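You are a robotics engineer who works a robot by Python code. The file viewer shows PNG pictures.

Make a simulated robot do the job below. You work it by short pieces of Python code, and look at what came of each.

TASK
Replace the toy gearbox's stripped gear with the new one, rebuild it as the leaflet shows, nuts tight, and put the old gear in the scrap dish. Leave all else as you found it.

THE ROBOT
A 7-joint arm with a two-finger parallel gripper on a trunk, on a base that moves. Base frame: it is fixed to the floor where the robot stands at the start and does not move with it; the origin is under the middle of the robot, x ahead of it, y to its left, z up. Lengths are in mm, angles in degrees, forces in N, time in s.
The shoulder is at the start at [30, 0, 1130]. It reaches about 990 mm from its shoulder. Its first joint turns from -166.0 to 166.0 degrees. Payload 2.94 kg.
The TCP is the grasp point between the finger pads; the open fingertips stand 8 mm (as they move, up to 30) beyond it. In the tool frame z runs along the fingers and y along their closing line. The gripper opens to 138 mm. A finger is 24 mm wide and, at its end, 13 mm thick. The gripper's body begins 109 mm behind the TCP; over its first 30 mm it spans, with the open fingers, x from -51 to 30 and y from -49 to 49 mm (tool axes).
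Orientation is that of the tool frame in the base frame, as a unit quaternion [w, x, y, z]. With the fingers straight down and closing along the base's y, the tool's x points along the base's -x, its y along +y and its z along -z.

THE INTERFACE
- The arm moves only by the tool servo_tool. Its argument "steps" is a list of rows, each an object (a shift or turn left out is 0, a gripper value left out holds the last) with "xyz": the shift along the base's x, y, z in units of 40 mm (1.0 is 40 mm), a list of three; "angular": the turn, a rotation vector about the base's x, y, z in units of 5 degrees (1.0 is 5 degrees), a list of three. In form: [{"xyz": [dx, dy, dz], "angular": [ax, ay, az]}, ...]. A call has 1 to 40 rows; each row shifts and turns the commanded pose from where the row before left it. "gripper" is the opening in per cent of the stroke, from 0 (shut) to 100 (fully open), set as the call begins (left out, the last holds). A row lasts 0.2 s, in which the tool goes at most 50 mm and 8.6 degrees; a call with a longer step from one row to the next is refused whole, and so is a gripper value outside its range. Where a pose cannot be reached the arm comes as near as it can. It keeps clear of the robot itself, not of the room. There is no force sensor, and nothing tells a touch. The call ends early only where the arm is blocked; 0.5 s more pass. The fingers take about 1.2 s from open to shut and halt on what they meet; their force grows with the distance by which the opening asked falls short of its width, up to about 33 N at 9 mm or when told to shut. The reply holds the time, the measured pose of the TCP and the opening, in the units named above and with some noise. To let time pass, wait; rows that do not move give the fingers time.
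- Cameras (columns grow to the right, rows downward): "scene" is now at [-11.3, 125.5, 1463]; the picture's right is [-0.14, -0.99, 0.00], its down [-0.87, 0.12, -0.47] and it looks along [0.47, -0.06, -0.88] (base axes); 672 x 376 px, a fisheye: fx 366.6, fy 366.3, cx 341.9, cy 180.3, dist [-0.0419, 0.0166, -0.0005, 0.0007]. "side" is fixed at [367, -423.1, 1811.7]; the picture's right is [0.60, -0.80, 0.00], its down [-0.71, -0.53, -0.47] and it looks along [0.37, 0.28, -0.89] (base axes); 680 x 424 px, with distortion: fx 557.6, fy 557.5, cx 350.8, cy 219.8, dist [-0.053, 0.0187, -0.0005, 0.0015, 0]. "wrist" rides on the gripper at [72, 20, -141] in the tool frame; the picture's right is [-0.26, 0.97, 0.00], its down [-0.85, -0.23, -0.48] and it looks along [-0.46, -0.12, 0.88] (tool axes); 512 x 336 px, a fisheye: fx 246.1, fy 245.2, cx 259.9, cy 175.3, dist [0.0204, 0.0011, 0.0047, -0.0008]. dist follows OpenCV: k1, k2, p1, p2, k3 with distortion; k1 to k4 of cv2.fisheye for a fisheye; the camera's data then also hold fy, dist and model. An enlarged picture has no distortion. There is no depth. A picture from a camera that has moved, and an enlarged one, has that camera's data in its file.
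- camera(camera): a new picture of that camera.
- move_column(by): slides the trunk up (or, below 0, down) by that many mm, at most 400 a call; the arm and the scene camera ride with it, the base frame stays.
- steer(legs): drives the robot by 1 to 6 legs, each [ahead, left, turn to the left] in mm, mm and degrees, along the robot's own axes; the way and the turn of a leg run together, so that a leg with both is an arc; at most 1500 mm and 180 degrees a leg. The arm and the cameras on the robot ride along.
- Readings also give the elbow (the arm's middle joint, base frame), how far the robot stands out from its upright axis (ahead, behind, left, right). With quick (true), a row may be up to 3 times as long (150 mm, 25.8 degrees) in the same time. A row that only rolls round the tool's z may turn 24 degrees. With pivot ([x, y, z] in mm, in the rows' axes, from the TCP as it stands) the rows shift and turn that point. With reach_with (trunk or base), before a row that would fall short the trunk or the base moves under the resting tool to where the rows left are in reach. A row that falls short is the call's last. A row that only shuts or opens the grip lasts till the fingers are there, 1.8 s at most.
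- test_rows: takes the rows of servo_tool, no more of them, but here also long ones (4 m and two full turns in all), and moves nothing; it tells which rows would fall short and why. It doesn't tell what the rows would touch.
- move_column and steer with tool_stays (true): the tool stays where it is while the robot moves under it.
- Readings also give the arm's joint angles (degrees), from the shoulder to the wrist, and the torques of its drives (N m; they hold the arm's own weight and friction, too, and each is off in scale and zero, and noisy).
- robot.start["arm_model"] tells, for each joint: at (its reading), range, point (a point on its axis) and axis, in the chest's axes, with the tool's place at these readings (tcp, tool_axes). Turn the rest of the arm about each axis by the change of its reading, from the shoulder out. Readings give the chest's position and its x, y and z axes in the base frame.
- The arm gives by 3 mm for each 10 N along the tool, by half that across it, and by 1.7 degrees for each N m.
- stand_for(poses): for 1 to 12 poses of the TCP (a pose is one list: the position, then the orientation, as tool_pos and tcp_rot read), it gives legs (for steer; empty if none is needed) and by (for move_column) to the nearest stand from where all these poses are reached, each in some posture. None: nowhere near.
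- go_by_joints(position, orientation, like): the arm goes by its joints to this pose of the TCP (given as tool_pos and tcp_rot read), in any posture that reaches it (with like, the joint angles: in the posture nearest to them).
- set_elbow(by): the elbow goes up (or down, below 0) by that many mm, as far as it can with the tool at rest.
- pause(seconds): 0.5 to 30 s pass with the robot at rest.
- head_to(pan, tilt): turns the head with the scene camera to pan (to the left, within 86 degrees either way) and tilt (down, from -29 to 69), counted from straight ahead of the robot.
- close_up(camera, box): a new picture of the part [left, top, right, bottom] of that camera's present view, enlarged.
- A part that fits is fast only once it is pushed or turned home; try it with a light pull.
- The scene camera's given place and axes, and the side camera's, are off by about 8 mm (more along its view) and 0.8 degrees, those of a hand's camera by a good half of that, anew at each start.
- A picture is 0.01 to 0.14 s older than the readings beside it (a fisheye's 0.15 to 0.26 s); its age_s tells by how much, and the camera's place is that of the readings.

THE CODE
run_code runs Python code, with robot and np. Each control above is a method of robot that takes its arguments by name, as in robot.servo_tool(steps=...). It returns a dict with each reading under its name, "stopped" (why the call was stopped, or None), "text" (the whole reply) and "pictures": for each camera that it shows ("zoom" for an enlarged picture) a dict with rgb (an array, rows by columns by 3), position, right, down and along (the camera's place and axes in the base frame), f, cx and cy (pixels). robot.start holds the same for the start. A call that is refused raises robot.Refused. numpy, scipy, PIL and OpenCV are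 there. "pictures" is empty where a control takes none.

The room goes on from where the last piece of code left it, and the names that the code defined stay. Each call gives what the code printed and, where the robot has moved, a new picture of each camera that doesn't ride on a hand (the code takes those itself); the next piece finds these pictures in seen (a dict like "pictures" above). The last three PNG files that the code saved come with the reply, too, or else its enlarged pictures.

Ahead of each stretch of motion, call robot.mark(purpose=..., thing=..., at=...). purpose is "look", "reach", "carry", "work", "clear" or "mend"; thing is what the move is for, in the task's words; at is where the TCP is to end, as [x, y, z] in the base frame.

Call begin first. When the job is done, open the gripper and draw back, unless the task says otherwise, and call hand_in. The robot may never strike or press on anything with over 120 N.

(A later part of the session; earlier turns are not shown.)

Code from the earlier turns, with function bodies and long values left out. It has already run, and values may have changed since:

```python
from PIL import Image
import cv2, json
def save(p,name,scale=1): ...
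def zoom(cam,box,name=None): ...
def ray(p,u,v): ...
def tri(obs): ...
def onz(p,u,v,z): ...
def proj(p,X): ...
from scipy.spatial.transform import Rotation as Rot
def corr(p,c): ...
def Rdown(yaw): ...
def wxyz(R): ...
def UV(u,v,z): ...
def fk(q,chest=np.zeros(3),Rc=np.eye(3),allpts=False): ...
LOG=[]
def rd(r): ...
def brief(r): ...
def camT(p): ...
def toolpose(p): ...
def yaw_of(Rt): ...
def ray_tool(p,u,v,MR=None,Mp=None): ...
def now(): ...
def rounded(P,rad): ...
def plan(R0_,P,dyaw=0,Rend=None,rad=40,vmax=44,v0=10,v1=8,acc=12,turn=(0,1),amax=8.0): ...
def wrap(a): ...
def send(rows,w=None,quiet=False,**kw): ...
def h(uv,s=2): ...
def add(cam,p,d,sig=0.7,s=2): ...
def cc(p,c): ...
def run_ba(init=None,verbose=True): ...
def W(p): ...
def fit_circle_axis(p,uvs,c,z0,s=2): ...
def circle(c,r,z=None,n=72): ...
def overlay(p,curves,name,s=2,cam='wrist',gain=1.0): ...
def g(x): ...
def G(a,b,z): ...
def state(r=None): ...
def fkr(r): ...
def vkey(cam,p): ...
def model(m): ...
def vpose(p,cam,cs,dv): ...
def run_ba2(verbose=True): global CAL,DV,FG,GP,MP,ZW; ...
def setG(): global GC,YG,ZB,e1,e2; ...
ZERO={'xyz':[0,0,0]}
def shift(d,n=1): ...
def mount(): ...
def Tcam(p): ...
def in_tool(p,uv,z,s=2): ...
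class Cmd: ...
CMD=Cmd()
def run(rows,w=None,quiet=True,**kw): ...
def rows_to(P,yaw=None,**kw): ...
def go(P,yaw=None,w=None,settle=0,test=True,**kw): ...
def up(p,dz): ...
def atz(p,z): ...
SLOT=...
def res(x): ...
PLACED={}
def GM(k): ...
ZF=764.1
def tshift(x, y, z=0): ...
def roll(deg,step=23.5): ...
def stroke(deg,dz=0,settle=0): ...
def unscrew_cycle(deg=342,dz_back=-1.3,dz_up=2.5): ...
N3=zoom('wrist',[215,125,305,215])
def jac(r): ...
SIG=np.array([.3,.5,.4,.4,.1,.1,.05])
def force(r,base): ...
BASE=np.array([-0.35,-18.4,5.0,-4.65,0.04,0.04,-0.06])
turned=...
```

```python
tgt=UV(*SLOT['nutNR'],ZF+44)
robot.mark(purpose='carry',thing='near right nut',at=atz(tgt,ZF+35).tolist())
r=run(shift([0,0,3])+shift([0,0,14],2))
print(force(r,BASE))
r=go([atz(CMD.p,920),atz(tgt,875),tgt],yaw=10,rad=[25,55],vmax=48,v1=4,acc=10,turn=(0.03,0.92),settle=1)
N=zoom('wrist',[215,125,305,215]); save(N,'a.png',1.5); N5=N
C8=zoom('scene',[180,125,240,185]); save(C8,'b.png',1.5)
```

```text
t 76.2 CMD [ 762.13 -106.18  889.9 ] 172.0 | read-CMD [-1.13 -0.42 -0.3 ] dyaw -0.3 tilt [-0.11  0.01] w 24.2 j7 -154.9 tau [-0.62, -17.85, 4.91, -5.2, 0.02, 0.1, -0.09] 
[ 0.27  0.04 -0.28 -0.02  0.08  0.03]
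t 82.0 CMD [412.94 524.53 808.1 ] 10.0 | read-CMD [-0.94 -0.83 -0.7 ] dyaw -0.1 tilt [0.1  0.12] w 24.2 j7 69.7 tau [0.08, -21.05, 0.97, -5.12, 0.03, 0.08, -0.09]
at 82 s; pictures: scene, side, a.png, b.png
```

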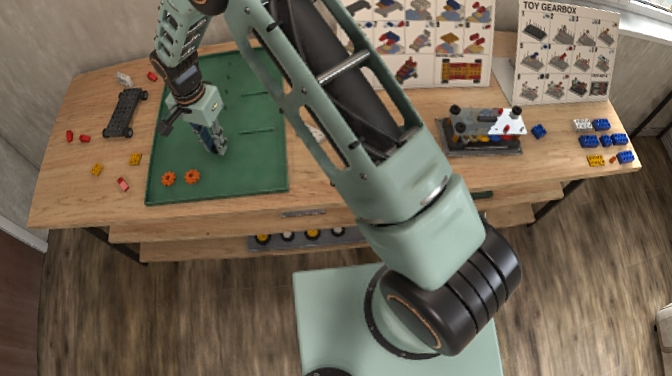

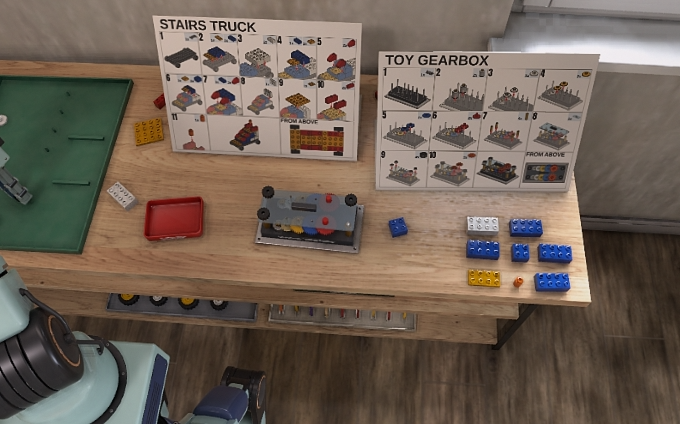

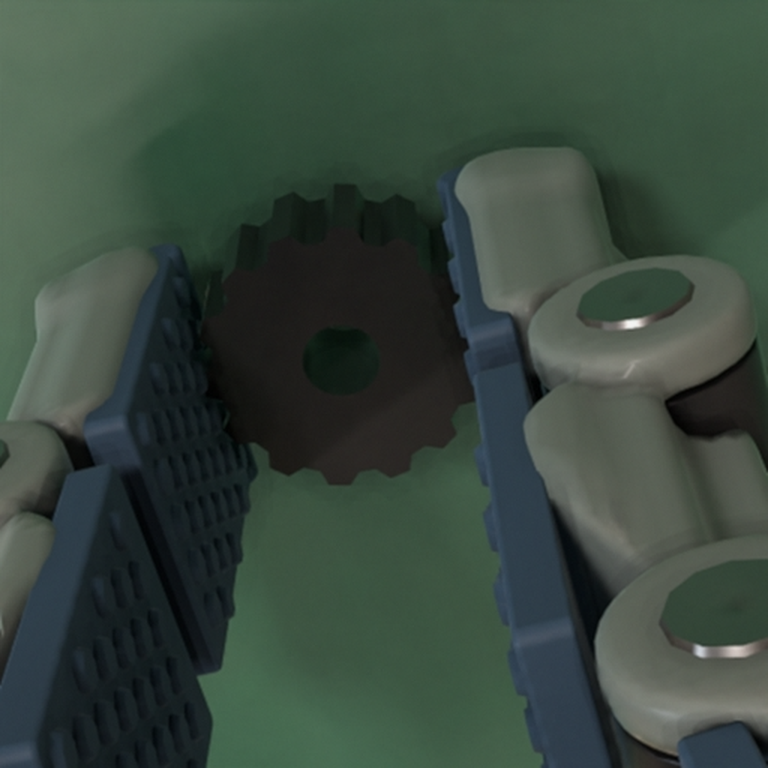

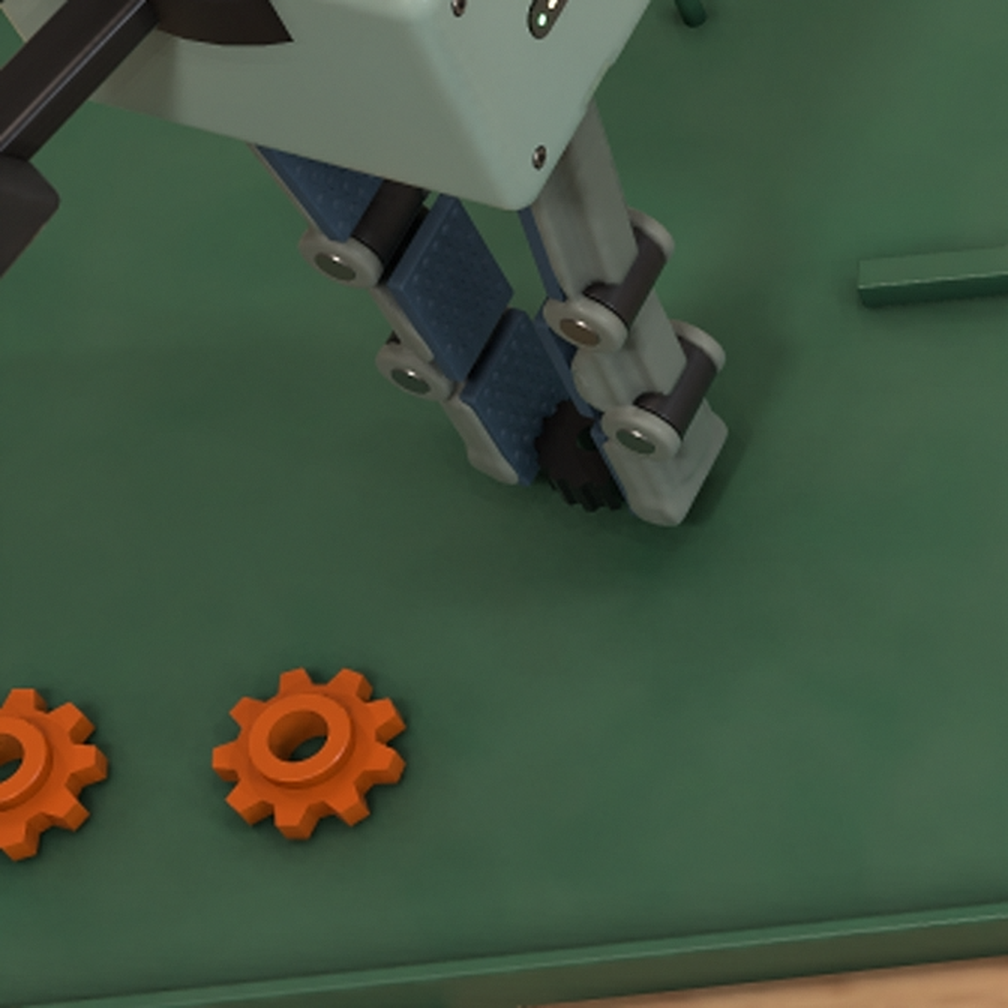

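```python
def hole_depth(p,ctr,low_top,low_bot,z0,s=1.5):
    c=in_tool(p,ctr,z0,s); r_=np.linalg.norm(in_tool(p,low_top,z0,s)-c)
    f=lambda z: np.linalg.norm(in_tool(p,low_bot,z,s)[:2]-c[:2])
    zs=np.arange(z0,z0+25,0.05); d=np.array([f(z) for z in zs]); i0=np.argmin(d); i=i0+np.argmin(abs(d[i0:]-r_))
    return c,r_,zs[i]
print(hole_depth(N5,(341,360),(341,395),(341,331),21.7))
a=in_tool(N5,(344,229),21.7,1.5); print(a,[(z,in_tool(N5,(344,185),z,1.5)[:2].round(2).tolist()) for z in (30,31,32,33)])
```

```text
(array([ 0.71, -0.  , 21.7 ]), np.float64(3.4145052035819012), np.float64(34.850000000000186))
[12.43  3.6  21.7 ] [(30, [13.17, 3.7]), (31, [12.8, 3.58]), (32, [12.43, 3.46]), (33, [12.06, 3.34])]
at 82 s; pictures: none, as the robot has not moved
```

```python
base=r['joint torques']
r=go([atz(CMD.p,ZF+34.8-0.6)],vmax=8,v0=5,v1=3,acc=4); print('F',force(r,base))
PLACED['nutNR']=(CMD.p.copy(),CMD.yaw)
robot.mark(purpose='clear',thing='near right nut',at=atz(CMD.p,840).tolist())
r=run([ZERO],w=36)
N=zoom('wrist',[215,125,305,215]); save(N,'a.png',1.5)
def reach_nut(k,yaw=-165):
    tgt=GM(k); tgt[2]=865.4
    robot.mark(purpose='reach',thing=NAMES[k],at=tgt.tolist())
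    r=go([atz(CMD.p,880),atz(tgt,925),tgt],yaw=yaw,rad=[60,30],vmax=48,v1=3,acc=10,turn=(0.05,0.92),settle=2)
    print(r['joint angles'],r["joints allow a turn about the tool's z of"]); return r
NAMES={'nutNR':'near right nut','nutFR':'far right nut','nutNL':'near left nut','nutFL':'far left nut'}
r=reach_nut('nutFR')
Rt,pt,p=state()
N=zoom('wrist',[215,125,305,215])
def tool_overlay(p,curves,name,s=1.5,gain=1.0):
    q=Tcam(p)
    im=cv2.resize(np.ascontiguousarray(p['rgb']).astype(np.uint8),None,fx=s,fy=s,interpolation=cv2.INTER_CUBIC)
    if gain!=1: im=(255*(im/255.)**(1/gain)).astype(np.uint8)
    cols=[(0,255,0),(0,255,255),(255,255,0),(255,0,255),(255,255,255)]
    for i,cv_ in enumerate(curves):
        uv=(proj(q,np.atleast_2d(cv_))+0.5)*s-0.5
        if len(uv)==1: cv2.drawMarker(im,tuple(int(round(a)) for a in uv[0]),cols[i%5],cv2.MARKER_CROSS,12,1)
        else: cv2.polylines(im,[np.round(uv*16).astype(np.int32)],False,cols[i%5],1,cv2.LINE_AA,4)
    Image.fromarray(im).save(name)
tool_overlay(N,[circle([0,0,21.0],12.5),circle([0,0,21.0],3.4)],'b.png',gain=1.6)
```

```text
t 82.6 CMD [412.94 524.53 798.3 ] 10.0 | read-CMD [-0.74 -0.63 -0.8 ] dyaw -0.1 tilt [0.11 0.01] w 24.2 j7 69.7 tau [-0.27, -21.03, 0.76, -4.38, -0.02, -0.15, 0.04] 
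F [-0.15  0.43 -1.35  0.04 -0.15 -0.1 ]
t 83.3 CMD [412.94 524.53 798.3 ] 10.0 | read-CMD [-0.64 -0.73 -1.5 ] dyaw -0.1 tilt [0.11 0.01] w 36.2 j7 69.7 tau [-0.02, -21.23, 0.8, -4.88, 0.05, 0.07, -0.06] 
t 89.5 CMD [805.56 -81.62 865.4 ] -165.0 | read-CMD [0.24 0.12 0.1 ] dyaw -0.2 tilt [-0.03  0.23] w 36.2 j7 134.8 tau [-0.63, -21.14, -3.89, -5.13, -0.04, -0.07, -0.05] 
[21.8, 51.2, -31.6, 86.3, 31.6, 51.7, 134.8] [50.0, -360.0]
TCP [808.17 -81.93 867.07] g [ 85.72  27.13 867.07] yaw -165.34 tilt [-0.04  0.26]
at 90 s; pictures: scene, side, a.png, b.png
```

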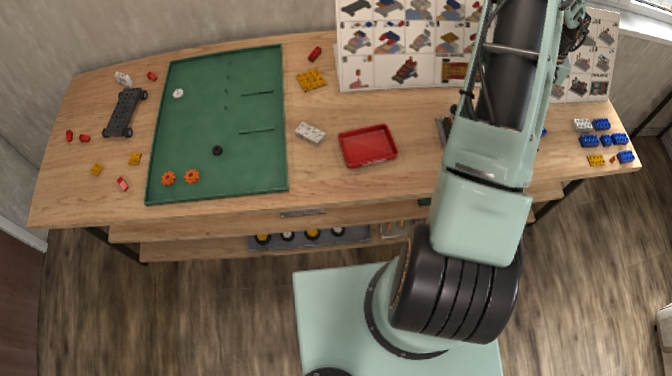

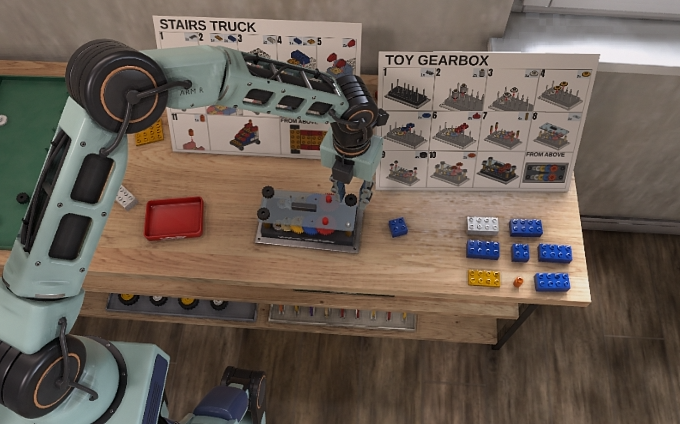

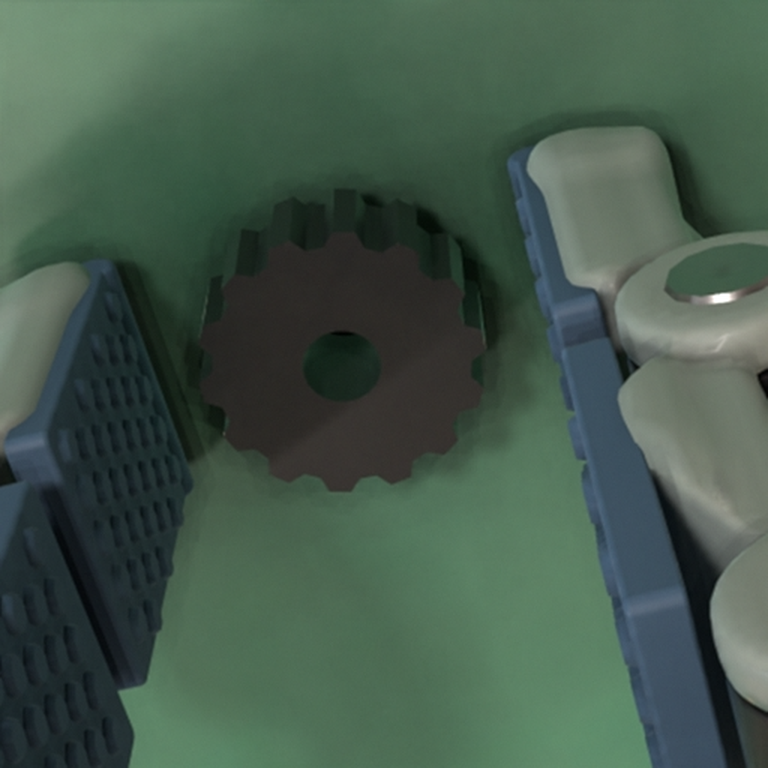

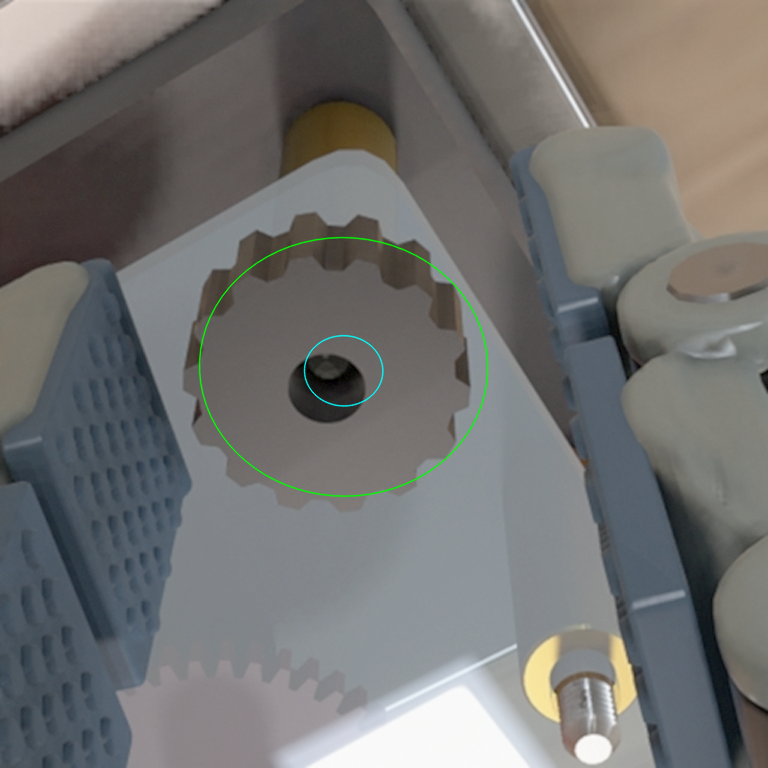

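```python
c=in_tool(N,(327,388),21.7,1.5); print(c)
Nb=zoom('wrist',[120,60,400,300]); save(Nb,'c.png',2); NFR0=Nb
def unscrew(k,c,dz=-0.6):
    run(shift(tshift(c[0],c[1],dz)))
    run([ZERO],w=10)
    robot.mark(purpose='work',thing=NAMES[k]+' (unscrew)',at=up(CMD.p,7).tolist())
    r=run(stroke(342,0.8))
    tot=342
    for i in range(3):
        r=run([ZERO],w=34); 
        run(stroke(-342,0.2))
        run([ZERO],w=10)
        r=run(stroke(342,0.8 if i<2 else 2.6,settle=1 if i==2 else 0)); tot+=342
    return r
rows=stroke(342); print(robot.test_rows(steps=rows)['text'])
r=unscrew('nutFR',c)
N=zoom('wrist',[215,125,305,215]); tool_overlay(N,[circle([0,0,21.0],3.4)],'a.png',gain=1.6)
Rt,pt,p=state()
```

```text
[-1.58 -1.93 21.7 ]
every row is in reach
t 90.1 CMD [803.53 -80.16 864.8 ] -165.0 | read-CMD [ 1.67 -0.54 -0.2 ] dyaw -0.2 tilt [-0.03  0.23] w 36.2 j7 134.7 tau [-0.55, -20.79, -4.01, -4.93, 0.0, -0.01, -0.09] 
t 90.9 CMD [803.53 -80.16 864.8 ] -165.0 | read-CMD [ 0.67 -1.04  0.3 ] dyaw -0.3 tilt [-0.01  0.11] w 24.5 j7 134.8 tau [-1.76, -20.19, -3.3, -4.93, 0.24, 0.56, -0.07] 
t 94.5 CMD [803.53 -80.16 865.6 ] 177.0 | read-CMD [ 0.57 -1.94 -0.3 ] dyaw -0.1 tilt [0.12 0.11] w 24.5 j7 -156.4 tau [-0.54, -20.3, 5.83, -3.96, 0.49, -0.2, -0.09] 
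t 95.3 CMD [803.53 -80.16 865.6 ] 177.0 | read-CMD [0.77 0.36 0.2 ] dyaw -0.1 tilt [0.   0.11] w 33.9 j7 -156.3 tau [-0.18, -19.79, 5.82, -5.08, 0.0, 0.09, -0.08] 
t 99.1 CMD [803.53 -80.16 865.8 ] -165.0 | read-CMD [-0.03  0.16 -0.1 ] dyaw -0.3 tilt [0.11 0.01] w 33.9 j7 134.2 tau [-0.2, -20.13, -3.7, -5.55, 0.08, 0.12, -0.06] 
t 99.8 CMD [803.53 -80.16 865.8 ] -165.0 | read-CMD [-0.33 -1.44 -0.2 ] dyaw -0.4 tilt [0.23 0.03] w 24.6 j7 134.3 tau [-1.92, -20.61, -2.94, -4.6, 0.36, 0.53, 0.06] 
t 103.5 CMD [803.53 -80.16 866.6 ] 177.0 | read-CMD [-0.83 -1.54 -0.5 ] dyaw -0.2 tilt [ 0.23 -0.01] w 24.6 j7 -156.8 tau [-0.53, -19.66, 5.69, -4.57, 0.05, 0.14, -0.04] 
t 104.0 CMD [803.53 -80.16 866.6 ] 177.0 | read-CMD [-0.93 -0.84  0.7 ] dyaw -0.2 tilt [ 0.23 -0.01] w 33.5 j7 -156.7 tau [-0.58, -19.91, 5.07, -4.55, 0.07, 0.02, 0.0] 
t 107.7 CMD [803.53 -80.16 866.8 ] -165.0 | read-CMD [-0.93  0.06  0.  ] dyaw -0.3 tilt [-0.24  0.08] w 33.5 j7 135.0 tau [-0.16, -19.69, -4.23, -5.6, -0.12, 0.13, -0.12] 
t 108.4 CMD [803.53 -80.16 866.8 ] -165.0 | read-CMD [-1.03 -1.44  0.6 ] dyaw -0.3 tilt [-0.11 -0.01] w 23.9 j7 134.9 tau [-1.11, -20.4, -2.59, -4.99, 0.42, 0.76, -0.14] 
t 112.1 CMD [803.53 -80.16 867.6 ] 177.0 | read-CMD [-0.13 -0.94  0.9 ] dyaw 0.0 tilt [0.12 0.11] w 23.9 j7 -157.3 tau [-0.42, -18.68, 6.2, -4.89, 0.06, -0.62, -0.08] 
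t 112.6 CMD [803.53 -80.16 867.6 ] 177.0 | read-CMD [-0.83 -0.84 -0.9 ] dyaw -0.2 tilt [0.12 0.11] w 34.4 j7 -157.0 tau [-0.54, -20.51, 5.22, -4.61, -0.05, -0.07, -0.03] 
t 116.2 CMD [803.53 -80.16 867.8 ] -165.0 | read-CMD [ 0.07  0.26 -0.9 ] dyaw -0.4 tilt [0.2  0.26] w 34.0 j7 133.9 tau [-0.44, -20.61, -4.32, -5.56, 0.08, 0.09, -0.04] 
t 116.9 CMD [803.53 -80.16 867.8 ] -165.0 | read-CMD [-0.53 -1.64 -0.7 ] dyaw -0.5 tilt [0.21 0.14] w 24.5 j7 134.0 tau [-1.14, -19.75, -2.46, -5.21, 0.42, 0.88, -0.11] 
t 120.5 CMD [803.53 -80.16 870.4 ] 177.0 | read-CMD [-0.93 -2.34 -2.4 ] dyaw -0.1 tilt [ 0.11 -0.12] w 24.5 j7 -156.9 tau [-2.01, -22.66, 8.45, -5.95, 0.34, -0.48, -0.1] 
TCP [804.85 -81.73 868.85] g [ 83.87  24.36 868.85] yaw 176.99 tilt [-0.   -0.12]
at 120 s; pictures: scene, side, c.png, a.png
```

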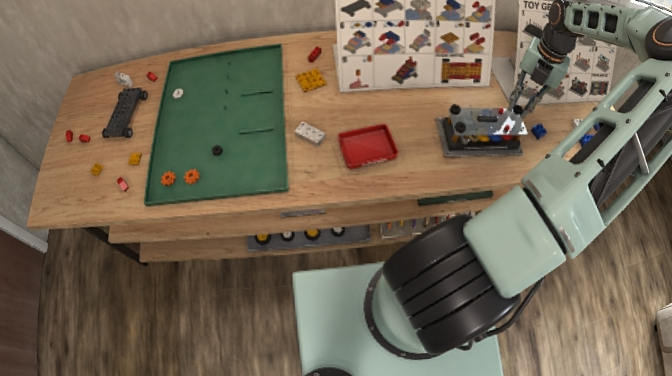

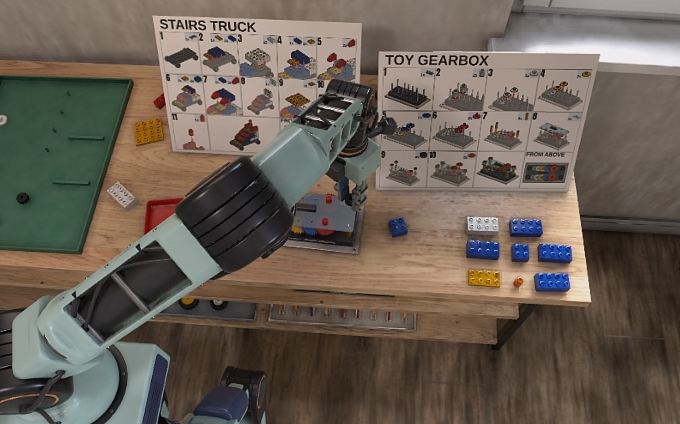

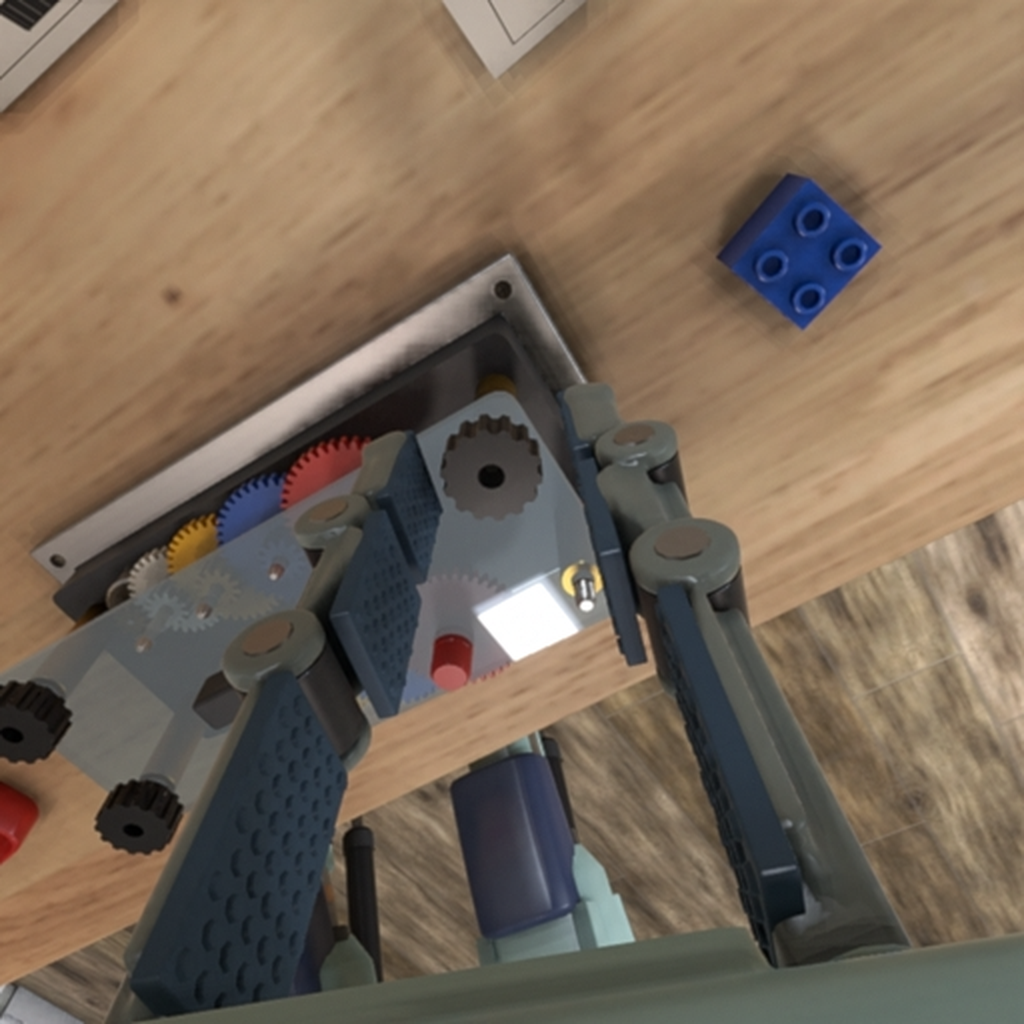

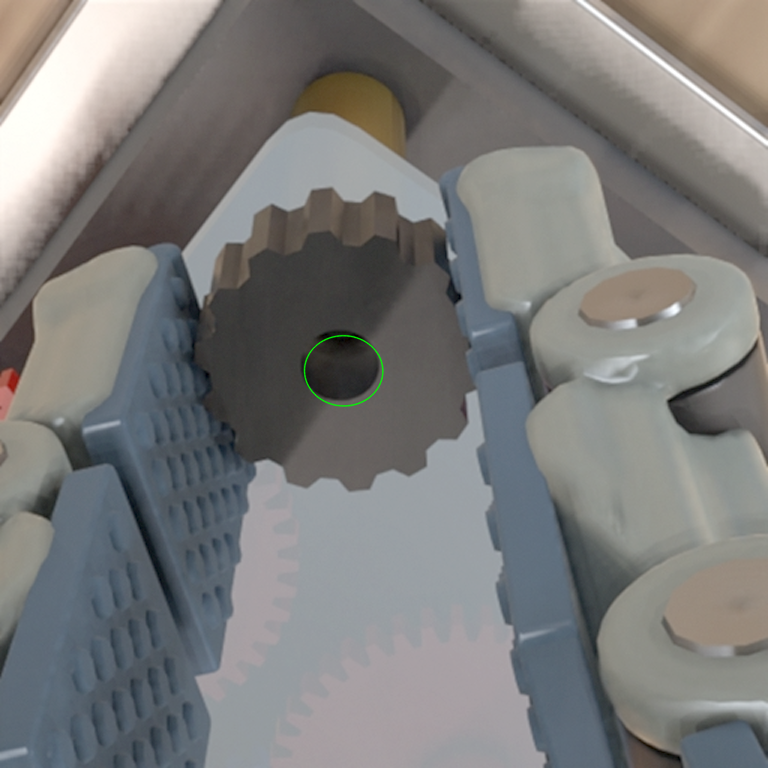

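```python
def last_stroke(dxy=(0,0)):
    b=run([ZERO],w=34)['joint torques']
    rows=stroke(-342,-1.6); rows[0]['xyz'][0]=dxy[0]/40; rows[0]['xyz'][1]=dxy[1]/40
    run(rows); run([ZERO],w=10)
    r=run(stroke(342,2.6,settle=1)); F=force(r,b); print('F',F); return r,F,b
r,F,b=last_stroke((0.4,-0.9))
N=zoom('wrist',[215,125,305,215]); tool_overlay(N,[circle([0,0,21.0],3.4)],'a.png',gain=1.6)
Rt,pt,p=state()
```

```text
t 121.1 CMD [803.53 -80.16 870.4 ] 177.0 | read-CMD [0.47 0.16 0.  ] dyaw -0.4 tilt [-0.   -0.11] w 34.2 j7 -156.7 tau [-0.56, -19.99, 5.62, -4.51, 0.05, -0.04, 0.0] 
t 124.6 CMD [803.93 -81.06 868.8 ] -165.0 | read-CMD [-0.73 -0.54 -0.4 ] dyaw -0.4 tilt [0.07 0.36] w 34.2 j7 134.3 tau [-0.64, -19.85, -4.39, -5.05, 0.03, -0.03, -0.07] 
t 125.3 CMD [803.93 -81.06 868.8 ] -165.0 | read-CMD [-0.23 -0.34  0.5 ] dyaw -0.3 tilt [ 0.01 -0.11] w 24.0 j7 134.6 tau [-1.01, -20.69, -2.77, -5.03, 0.55, 0.76, -0.08] 
t 129.0 CMD [803.93 -81.06 871.4 ] 177.0 | read-CMD [-0.13  0.76 -0.1 ] dyaw -0.2 tilt [-0.   -0.11] w 24.0 j7 -157.4 tau [-0.49, -20.54, 5.41, -4.25, 0.09, -0.06, 0.01] 
F [-0.21 -0.04  0.35  0.02 -0.04 -0.01]
TCP [804.77 -81.64 871.82] g [ 83.76  24.34 871.82] yaw 176.82 tilt [-0.14 -0.12]
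at 129 s; pictures: scene, side, a.png
```

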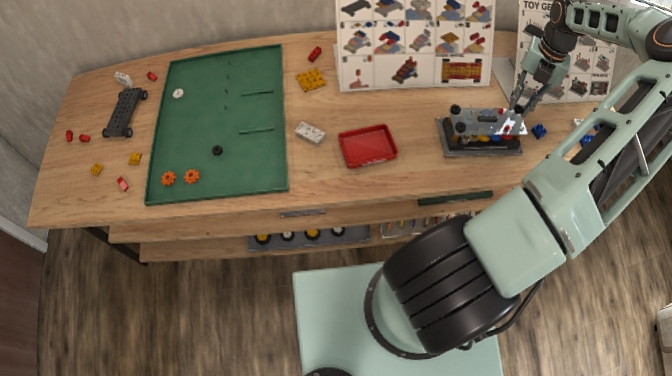

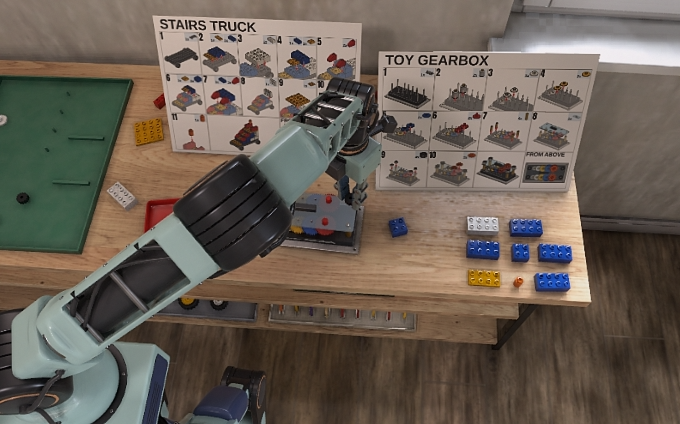

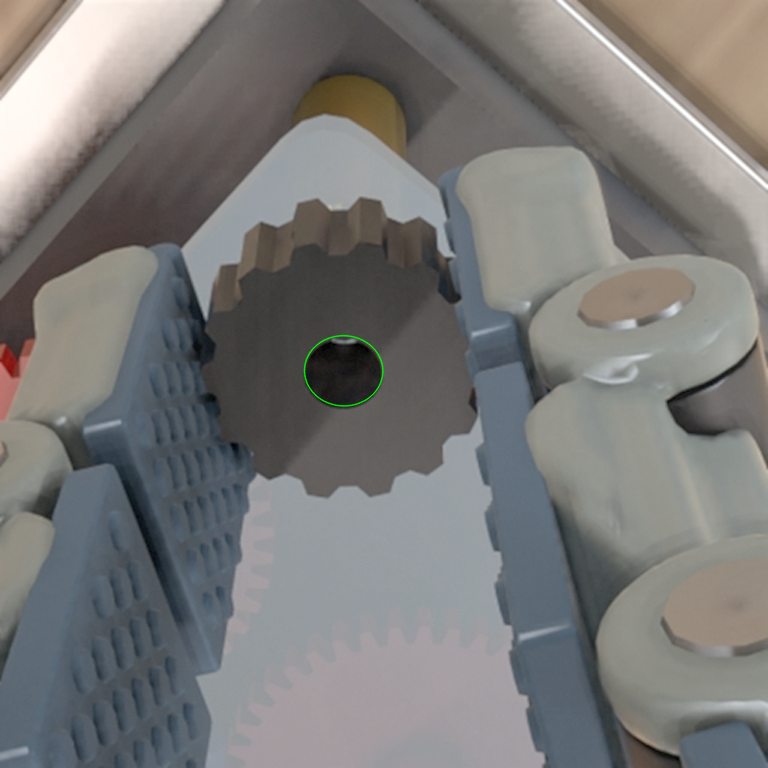

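```python
def park_nut(k,zb,yaw=10):
    tgt=UV(*SLOT[k],ZF+zb-0.7)
    robot.mark(purpose='carry',thing=NAMES[k],at=tgt.tolist())
    rows=shift([0,0,3])+shift([0,0,12],2)
    P0_=CMD.p.copy(); CMD.p=up(P0_,15)
    rows+=rows_to([atz(CMD.p,920),atz(tgt,875),tgt],yaw=yaw,rad=[25,55],vmax=48,v1=3,acc=10,turn=(0.03,0.92)); CMD.p=P0_
    tx=robot.test_rows(steps=rows)['text']; assert 'every row' in tx,tx
    r=run(rows)
    PLACED[k]=(CMD.p.copy(),CMD.yaw)
    robot.mark(purpose='clear',thing=NAMES[k],at=atz(CMD.p,840).tolist())
    r2=run([ZERO],w=36); print('F',force(r,r2['joint torques']))
    N=zoom('wrist',[215,125,305,215]); tool_overlay(N,[circle([0,0,21.0],3.4)],'a.png',gain=1.6)
park_nut('nutFR',33.9)
r=reach_nut('nutNL',-155)
Rt,pt,p=state()
N=zoom('wrist',[215,125,305,215]); tool_overlay(N,[circle([0,0,21.0],12.5),circle([0,0,21.0],3.4)],'b.png',gain=1.6)
```

```text
t 135.5 CMD [382.99 570.65 797.3 ] 10.0 | read-CMD [ 0.21 -0.55  1.  ] dyaw -0.4 tilt [-0.01  0.11] w 24.0 j7 73.4 tau [0.34, -22.52, 1.43, -5.27, 0.04, -0.01, -0.05] 
t 136.1 CMD [382.99 570.65 797.3 ] 10.0 | read-CMD [ 0.31 -0.55  1.  ] dyaw -0.4 tilt [-0.01  0.11] w 36.2 j7 73.4 tau [-0.06, -21.99, 1.09, -5.67, -0.03, 0.12, -0.01] 
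F [0.16 0.02 0.2  0.08 0.1  0.03]
t 141.9 CMD [677.48  38.46 865.4 ] -155.0 | read-CMD [ 1.32 -0.56 -1.6 ] dyaw -0.3 tilt [-0.11 -0.02] w 36.4 j7 134.0 tau [0.16, -16.09, -2.78, -3.92, 0.08, -0.09, -0.04] 
[4.8, 35.6, -29.4, 116.7, 29.7, 35.1, 134.0] [70.0, -360.0]
TCP [679.59  37.54 864.  ] g [-82.28 -23.67 864.  ] yaw -155.2 tilt [-0.15 -0.05]
at 142 s; pictures: scene, side, a.png, b.png
```

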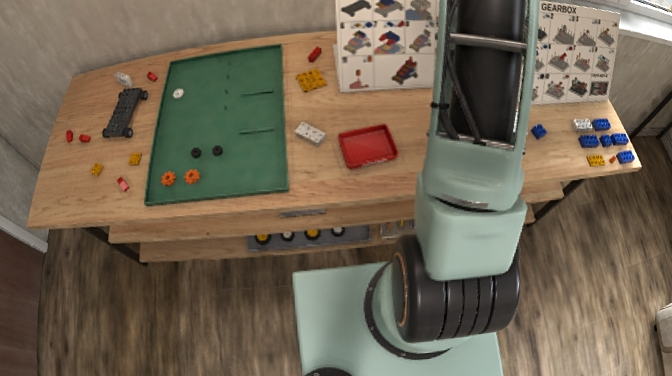

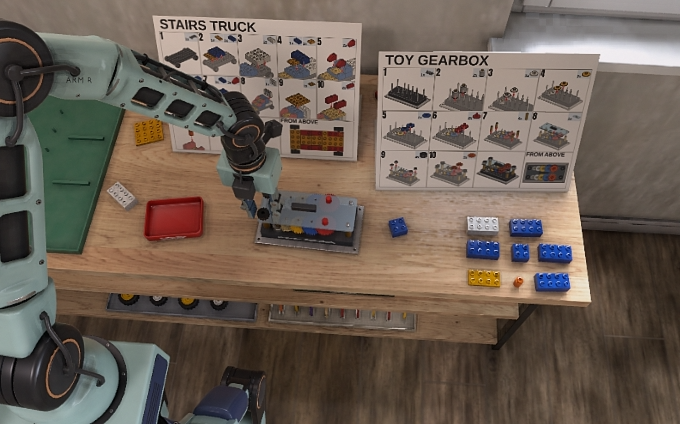

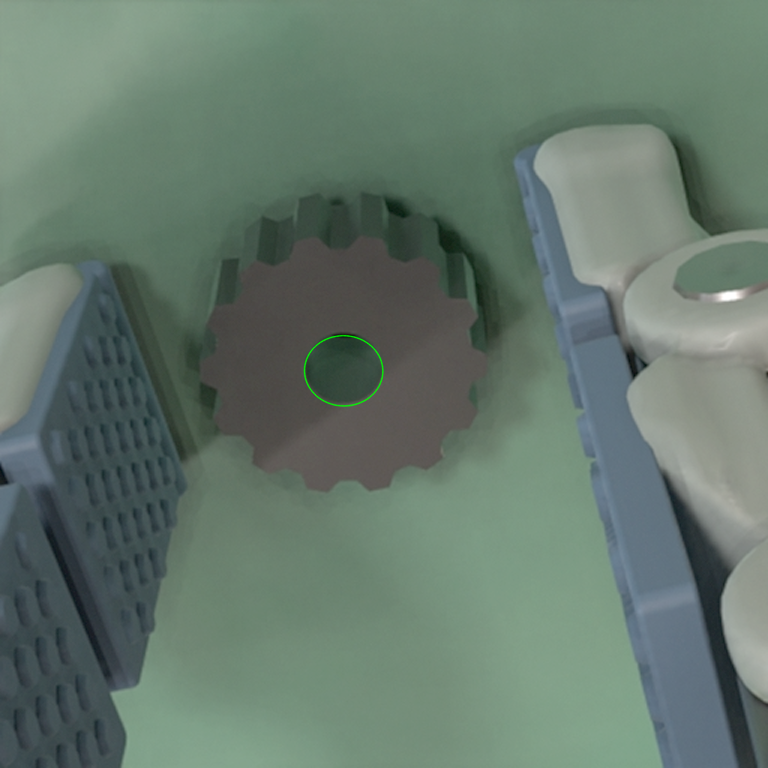

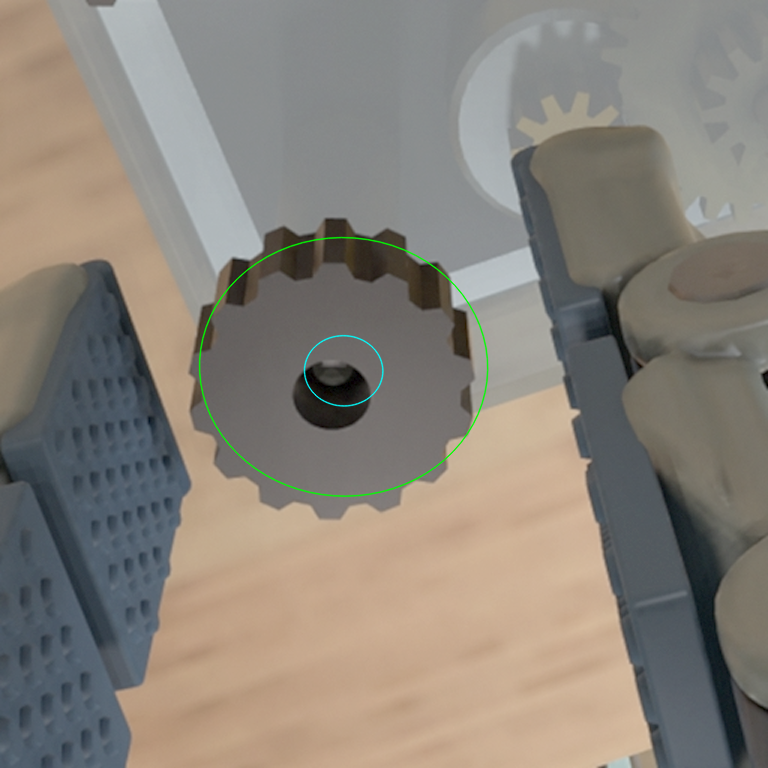

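```python
c=in_tool(N,(332,395),19.6,1.5); print(c)
def unscrew5(k,c,dz):
    run(shift(tshift(c[0],c[1],dz)))
    robot.mark(purpose='work',thing=NAMES[k]+' (unscrew)',at=up(CMD.p,6).tolist())
    for i in range(5):
        if i:
            b=run([ZERO],w=34)['joint torques']; run(stroke(-342,0.2))
        run([ZERO],w=10)
        r=run(stroke(342,0.8 if i<4 else 2.8,settle=1 if i==4 else 0))
    F=force(r,b); print('F',F); return r,F
print(robot.test_rows(steps=stroke(342))['text'])
r,F=unscrew5('nutNL',c*0.6,0.4)
N=zoom('wrist',[215,125,305,215]); tool_overlay(N,[circle([0,0,21.0],3.4)],'a.png',gain=1.6)
Rt,pt,p=state()
```

```text
[-1.34 -1.37 19.6 ]
every row is in reach
t 142.3 CMD [676.4   38.86 865.8 ] -155.0 | read-CMD [ 1.3  -0.36  0.6 ] dyaw -0.3 tilt [0. 0.] w 36.4 j7 134.2 tau [-0.31, -15.81, -3.19, -3.98, -0.09, 0.09, 0.02] 
t 143.1 CMD [676.4   38.86 865.8 ] -155.0 | read-CMD [ 1.   -0.06  0.5 ] dyaw -0.3 tilt [-0.02  0.11] w 24.6 j7 134.2 tau [0.22, -15.59, -3.49, -4.53, -0.16, -0.38, -0.02] 
t 146.7 CMD [676.4   38.86 866.6 ] 187.0 | read-CMD [ 0.4   0.24 -0.7 ] dyaw -0.0 tilt [0.34 0.14] w 24.6 j7 -139.6 tau [0.38, -14.53, 5.07, -2.57, 0.25, 0.51, -0.06] 
t 147.3 CMD [676.4   38.86 866.6 ] 187.0 | read-CMD [ 0.1   0.54 -0.1 ] dyaw -0.0 tilt [-0.34 -0.02] w 33.3 j7 -139.8 tau [-0.05, -14.14, 5.16, -3.87, 0.07, 0.05, -0.04] 
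t 150.8 CMD [676.4   38.86 866.8 ] -155.0 | read-CMD [-0.7   0.24  0.6 ] dyaw -0.3 tilt [0.15 0.38] w 33.3 j7 133.6 tau [-0.47, -14.94, -2.55, -3.91, 0.06, 0.04, -0.01] 
t 151.5 CMD [676.4   38.86 866.8 ] -155.0 | read-CMD [-0.5   0.04  0.7 ] dyaw -0.4 tilt [-0.25  0.06] w 24.2 j7 134.1 tau [-0.8, -15.11, -2.84, -3.58, -0.06, -0.05, -0.01] 
t 155.1 CMD [676.4   38.86 867.6 ] 187.0 | read-CMD [-0.1  -1.06  1.3 ] dyaw 0.1 tilt [0.33 0.25] w 24.5 j7 -139.9 tau [1.06, -14.44, 3.96, -5.06, -0.75, 0.08, -0.02] 
t 155.7 CMD [676.4   38.86 867.6 ] 187.0 | read-CMD [ 0.6   0.34 -1.  ] dyaw -0.3 tilt [0.34 0.13] w 34.0 j7 -139.6 tau [-0.82, -14.97, 5.08, -3.19, 0.13, -0.05, -0.01] 
t 159.2 CMD [676.4   38.86 867.8 ] -155.0 | read-CMD [0.7  0.14 0.6 ] dyaw -0.7 tilt [-0.16  0.2 ] w 34.0 j7 134.2 tau [-0.55, -15.29, -2.6, -4.53, -0.07, 0.04, 0.0] 
t 160.0 CMD [676.4   38.86 867.8 ] -155.0 | read-CMD [0.5  0.34 0.5 ] dyaw -0.4 tilt [-0.11 -0.02] w 24.3 j7 134.3 tau [0.05, -15.77, -3.26, -4.63, -0.25, -0.37, -0.07] 
t 163.7 CMD [676.4   38.86 868.6 ] 187.0 | read-CMD [ 1.2  -0.26  1.  ] dyaw -0.0 tilt [-0.11 -0.12] w 24.3 j7 -140.7 tau [0.62, -14.96, 4.24, -4.54, -0.41, 0.45, -0.07] 
t 164.5 CMD [676.4   38.86 868.6 ] 187.0 | read-CMD [ 1.4  -0.66  1.  ] dyaw -0.6 tilt [-0.11 -0.01] w 34.5 j7 -140.4 tau [-0.17, -14.47, 4.88, -3.45, 0.09, -0.04, -0.04] 
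t 168.0 CMD [676.4   38.86 868.8 ] -155.0 | read-CMD [ 0.6   0.74 -0.4 ] dyaw -0.3 tilt [-0.05  0.22] w 34.2 j7 134.3 tau [-0.1, -14.93, -2.9, -4.61, 0.01, 0.17, -0.01] 
t 168.7 CMD [676.4   38.86 868.8 ] -155.0 | read-CMD [ 0.8   0.44 -0.4 ] dyaw -0.4 tilt [-0.02  0.11] w 24.3 j7 134.4 tau [-0.87, -15.6, -2.74, -4.0, 0.14, 0.2, -0.06] 
t 172.3 CMD [676.4   38.86 869.6 ] 187.0 | read-CMD [ 1.    0.74 -0.6 ] dyaw -0.1 tilt [0.11 0.01] w 24.3 j7 -140.2 tau [0.27, -16.04, 5.94, -4.65, -0.34, -0.2, -0.06] 
t 172.9 CMD [676.4   38.86 869.6 ] 187.0 | read-CMD [-0.1   0.24 -0.6 ] dyaw -0.1 tilt [0.23 0.01] w 33.7 j7 -140.4 tau [0.05, -14.93, 4.88, -3.34, 0.03, 0.04, -0.03] 
t 176.7 CMD [676.4   38.86 869.8 ] -155.0 | read-CMD [-0.4  -0.06 -0.7 ] dyaw -0.2 tilt [0.15 0.38] w 33.7 j7 134.9 tau [-0.36, -15.47, -2.97, -3.97, 0.19, 0.05, -0.01] 
t 177.4 CMD [676.4   38.86 869.8 ] -155.0 | read-CMD [-0.2  -0.56 -0.8 ] dyaw -0.4 tilt [0.04 0.36] w 24.3 j7 135.0 tau [-1.14, -15.22, -1.95, -4.6, 0.08, 0.3, -0.03] 
t 181.0 CMD [676.4   38.86 872.6 ] 187.0 | read-CMD [ 0.4  -0.56  1.6 ] dyaw -0.0 tilt [-0.12  0.11] w 24.3 j7 -141.1 tau [0.13, -14.03, 5.0, -4.02, 0.03, 0.12, -0.02] 
F [ 0.39 -0.11 -0.4  -0.01  0.09 -0.02]
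TCP [677.3   38.31 872.9 ] g [-84.1  -25.26 872.9 ] yaw -173.03 tilt [-0.2   0.16]
at 181 s; pictures: scene, side, a.png
```

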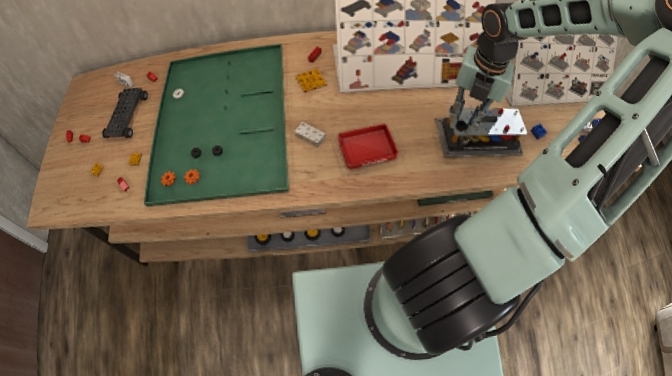

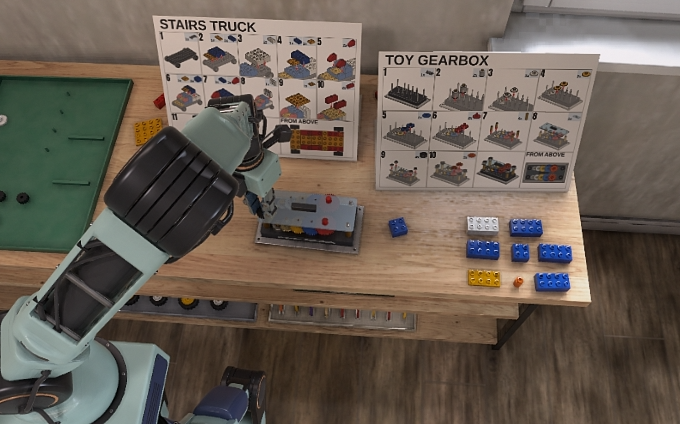

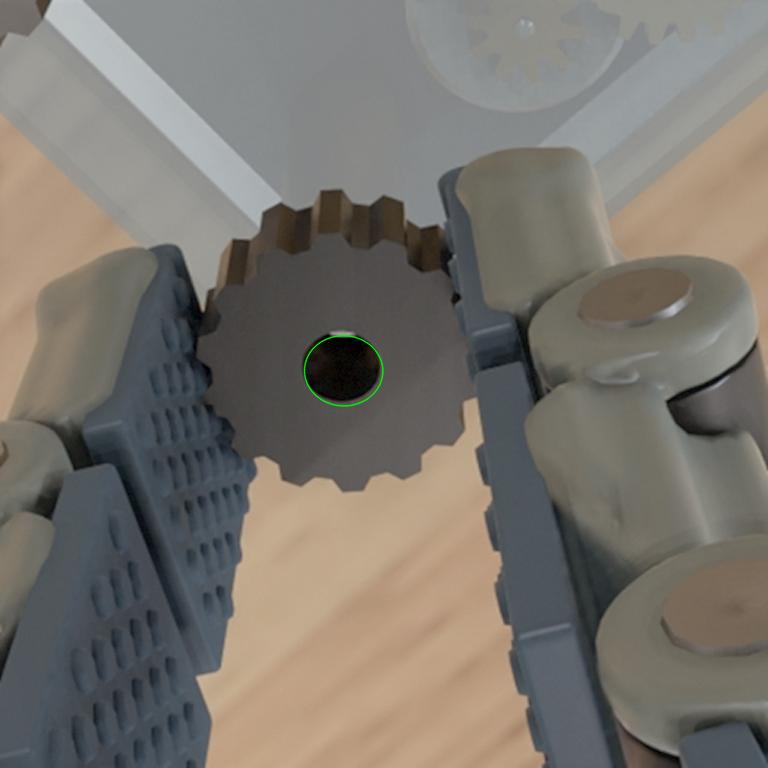

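```python
NUTXY={'nutNR':np.array([762.13,-106.18]),'nutFR':np.array([804.3,-81.3]),'nutNL':np.array([676.5,38.7])}
OFF=np.array([-0.8,0.3,0])
park_nut('nutNL',34.3,yaw=20)
def reach_nut(k,yaw=-165):
    tgt=GM(k)+OFF; tgt[2]=865.7
    robot.mark(purpose='reach',thing=NAMES[k],at=tgt.tolist())
    r=go([atz(CMD.p,880),atz(tgt,925),tgt],yaw=yaw,rad=[60,30],vmax=48,v1=3,acc=10,turn=(0.05,0.92),settle=2)
    print(r['joint angles'],r["joints allow a turn about the tool's z of"]); return r
r=reach_nut('nutFL',-152)
Rt,pt,p=state()
N=zoom('wrist',[215,125,305,215]); tool_overlay(N,[circle([0,0,21.0],12.5),circle([0,0,21.0],3.4)],'b.png',gain=1.6)
```

```text
t 187.3 CMD [459.91 555.03 797.7 ] 20.0 | read-CMD [ 0.59 -0.93 -0.7 ] dyaw -0.2 tilt [0.3  0.28] w 24.3 j7 59.0 tau [-0.16, -22.82, 1.41, -5.44, 0.02, 0.06, -0.14] 
t 187.9 CMD [459.91 555.03 797.7 ] 20.0 | read-CMD [ 0.79 -0.63 -0.5 ] dyaw -0.3 tilt [0.11 0.02] w 36.0 j7 58.9 tau [-0.56, -21.98, 1.6, -5.2, 0.0, -0.11, -0.01] 
F [ 0.28 -0.78  1.84  0.04  0.12  0.11]
t 193.8 CMD [719.91  64.   865.7 ] -152.0 | read-CMD [ 0.79  1.4  -1.5 ] dyaw -0.3 tilt [-0.03  0.11] w 36.0 j7 138.5 tau [-0.25, -17.51, -2.95, -4.55, 0.05, -0.07, -0.09] 
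[6.2, 39.2, -25.7, 107.6, 25.9, 39.1, 138.5] [60.0, -360.0]
TCP [721.34  63.9  865.14] g [-84.    25.68 865.14] yaw -152.43 tilt [-0.03  0.  ]
at 194 s; pictures: scene, side, a.png, b.png
```

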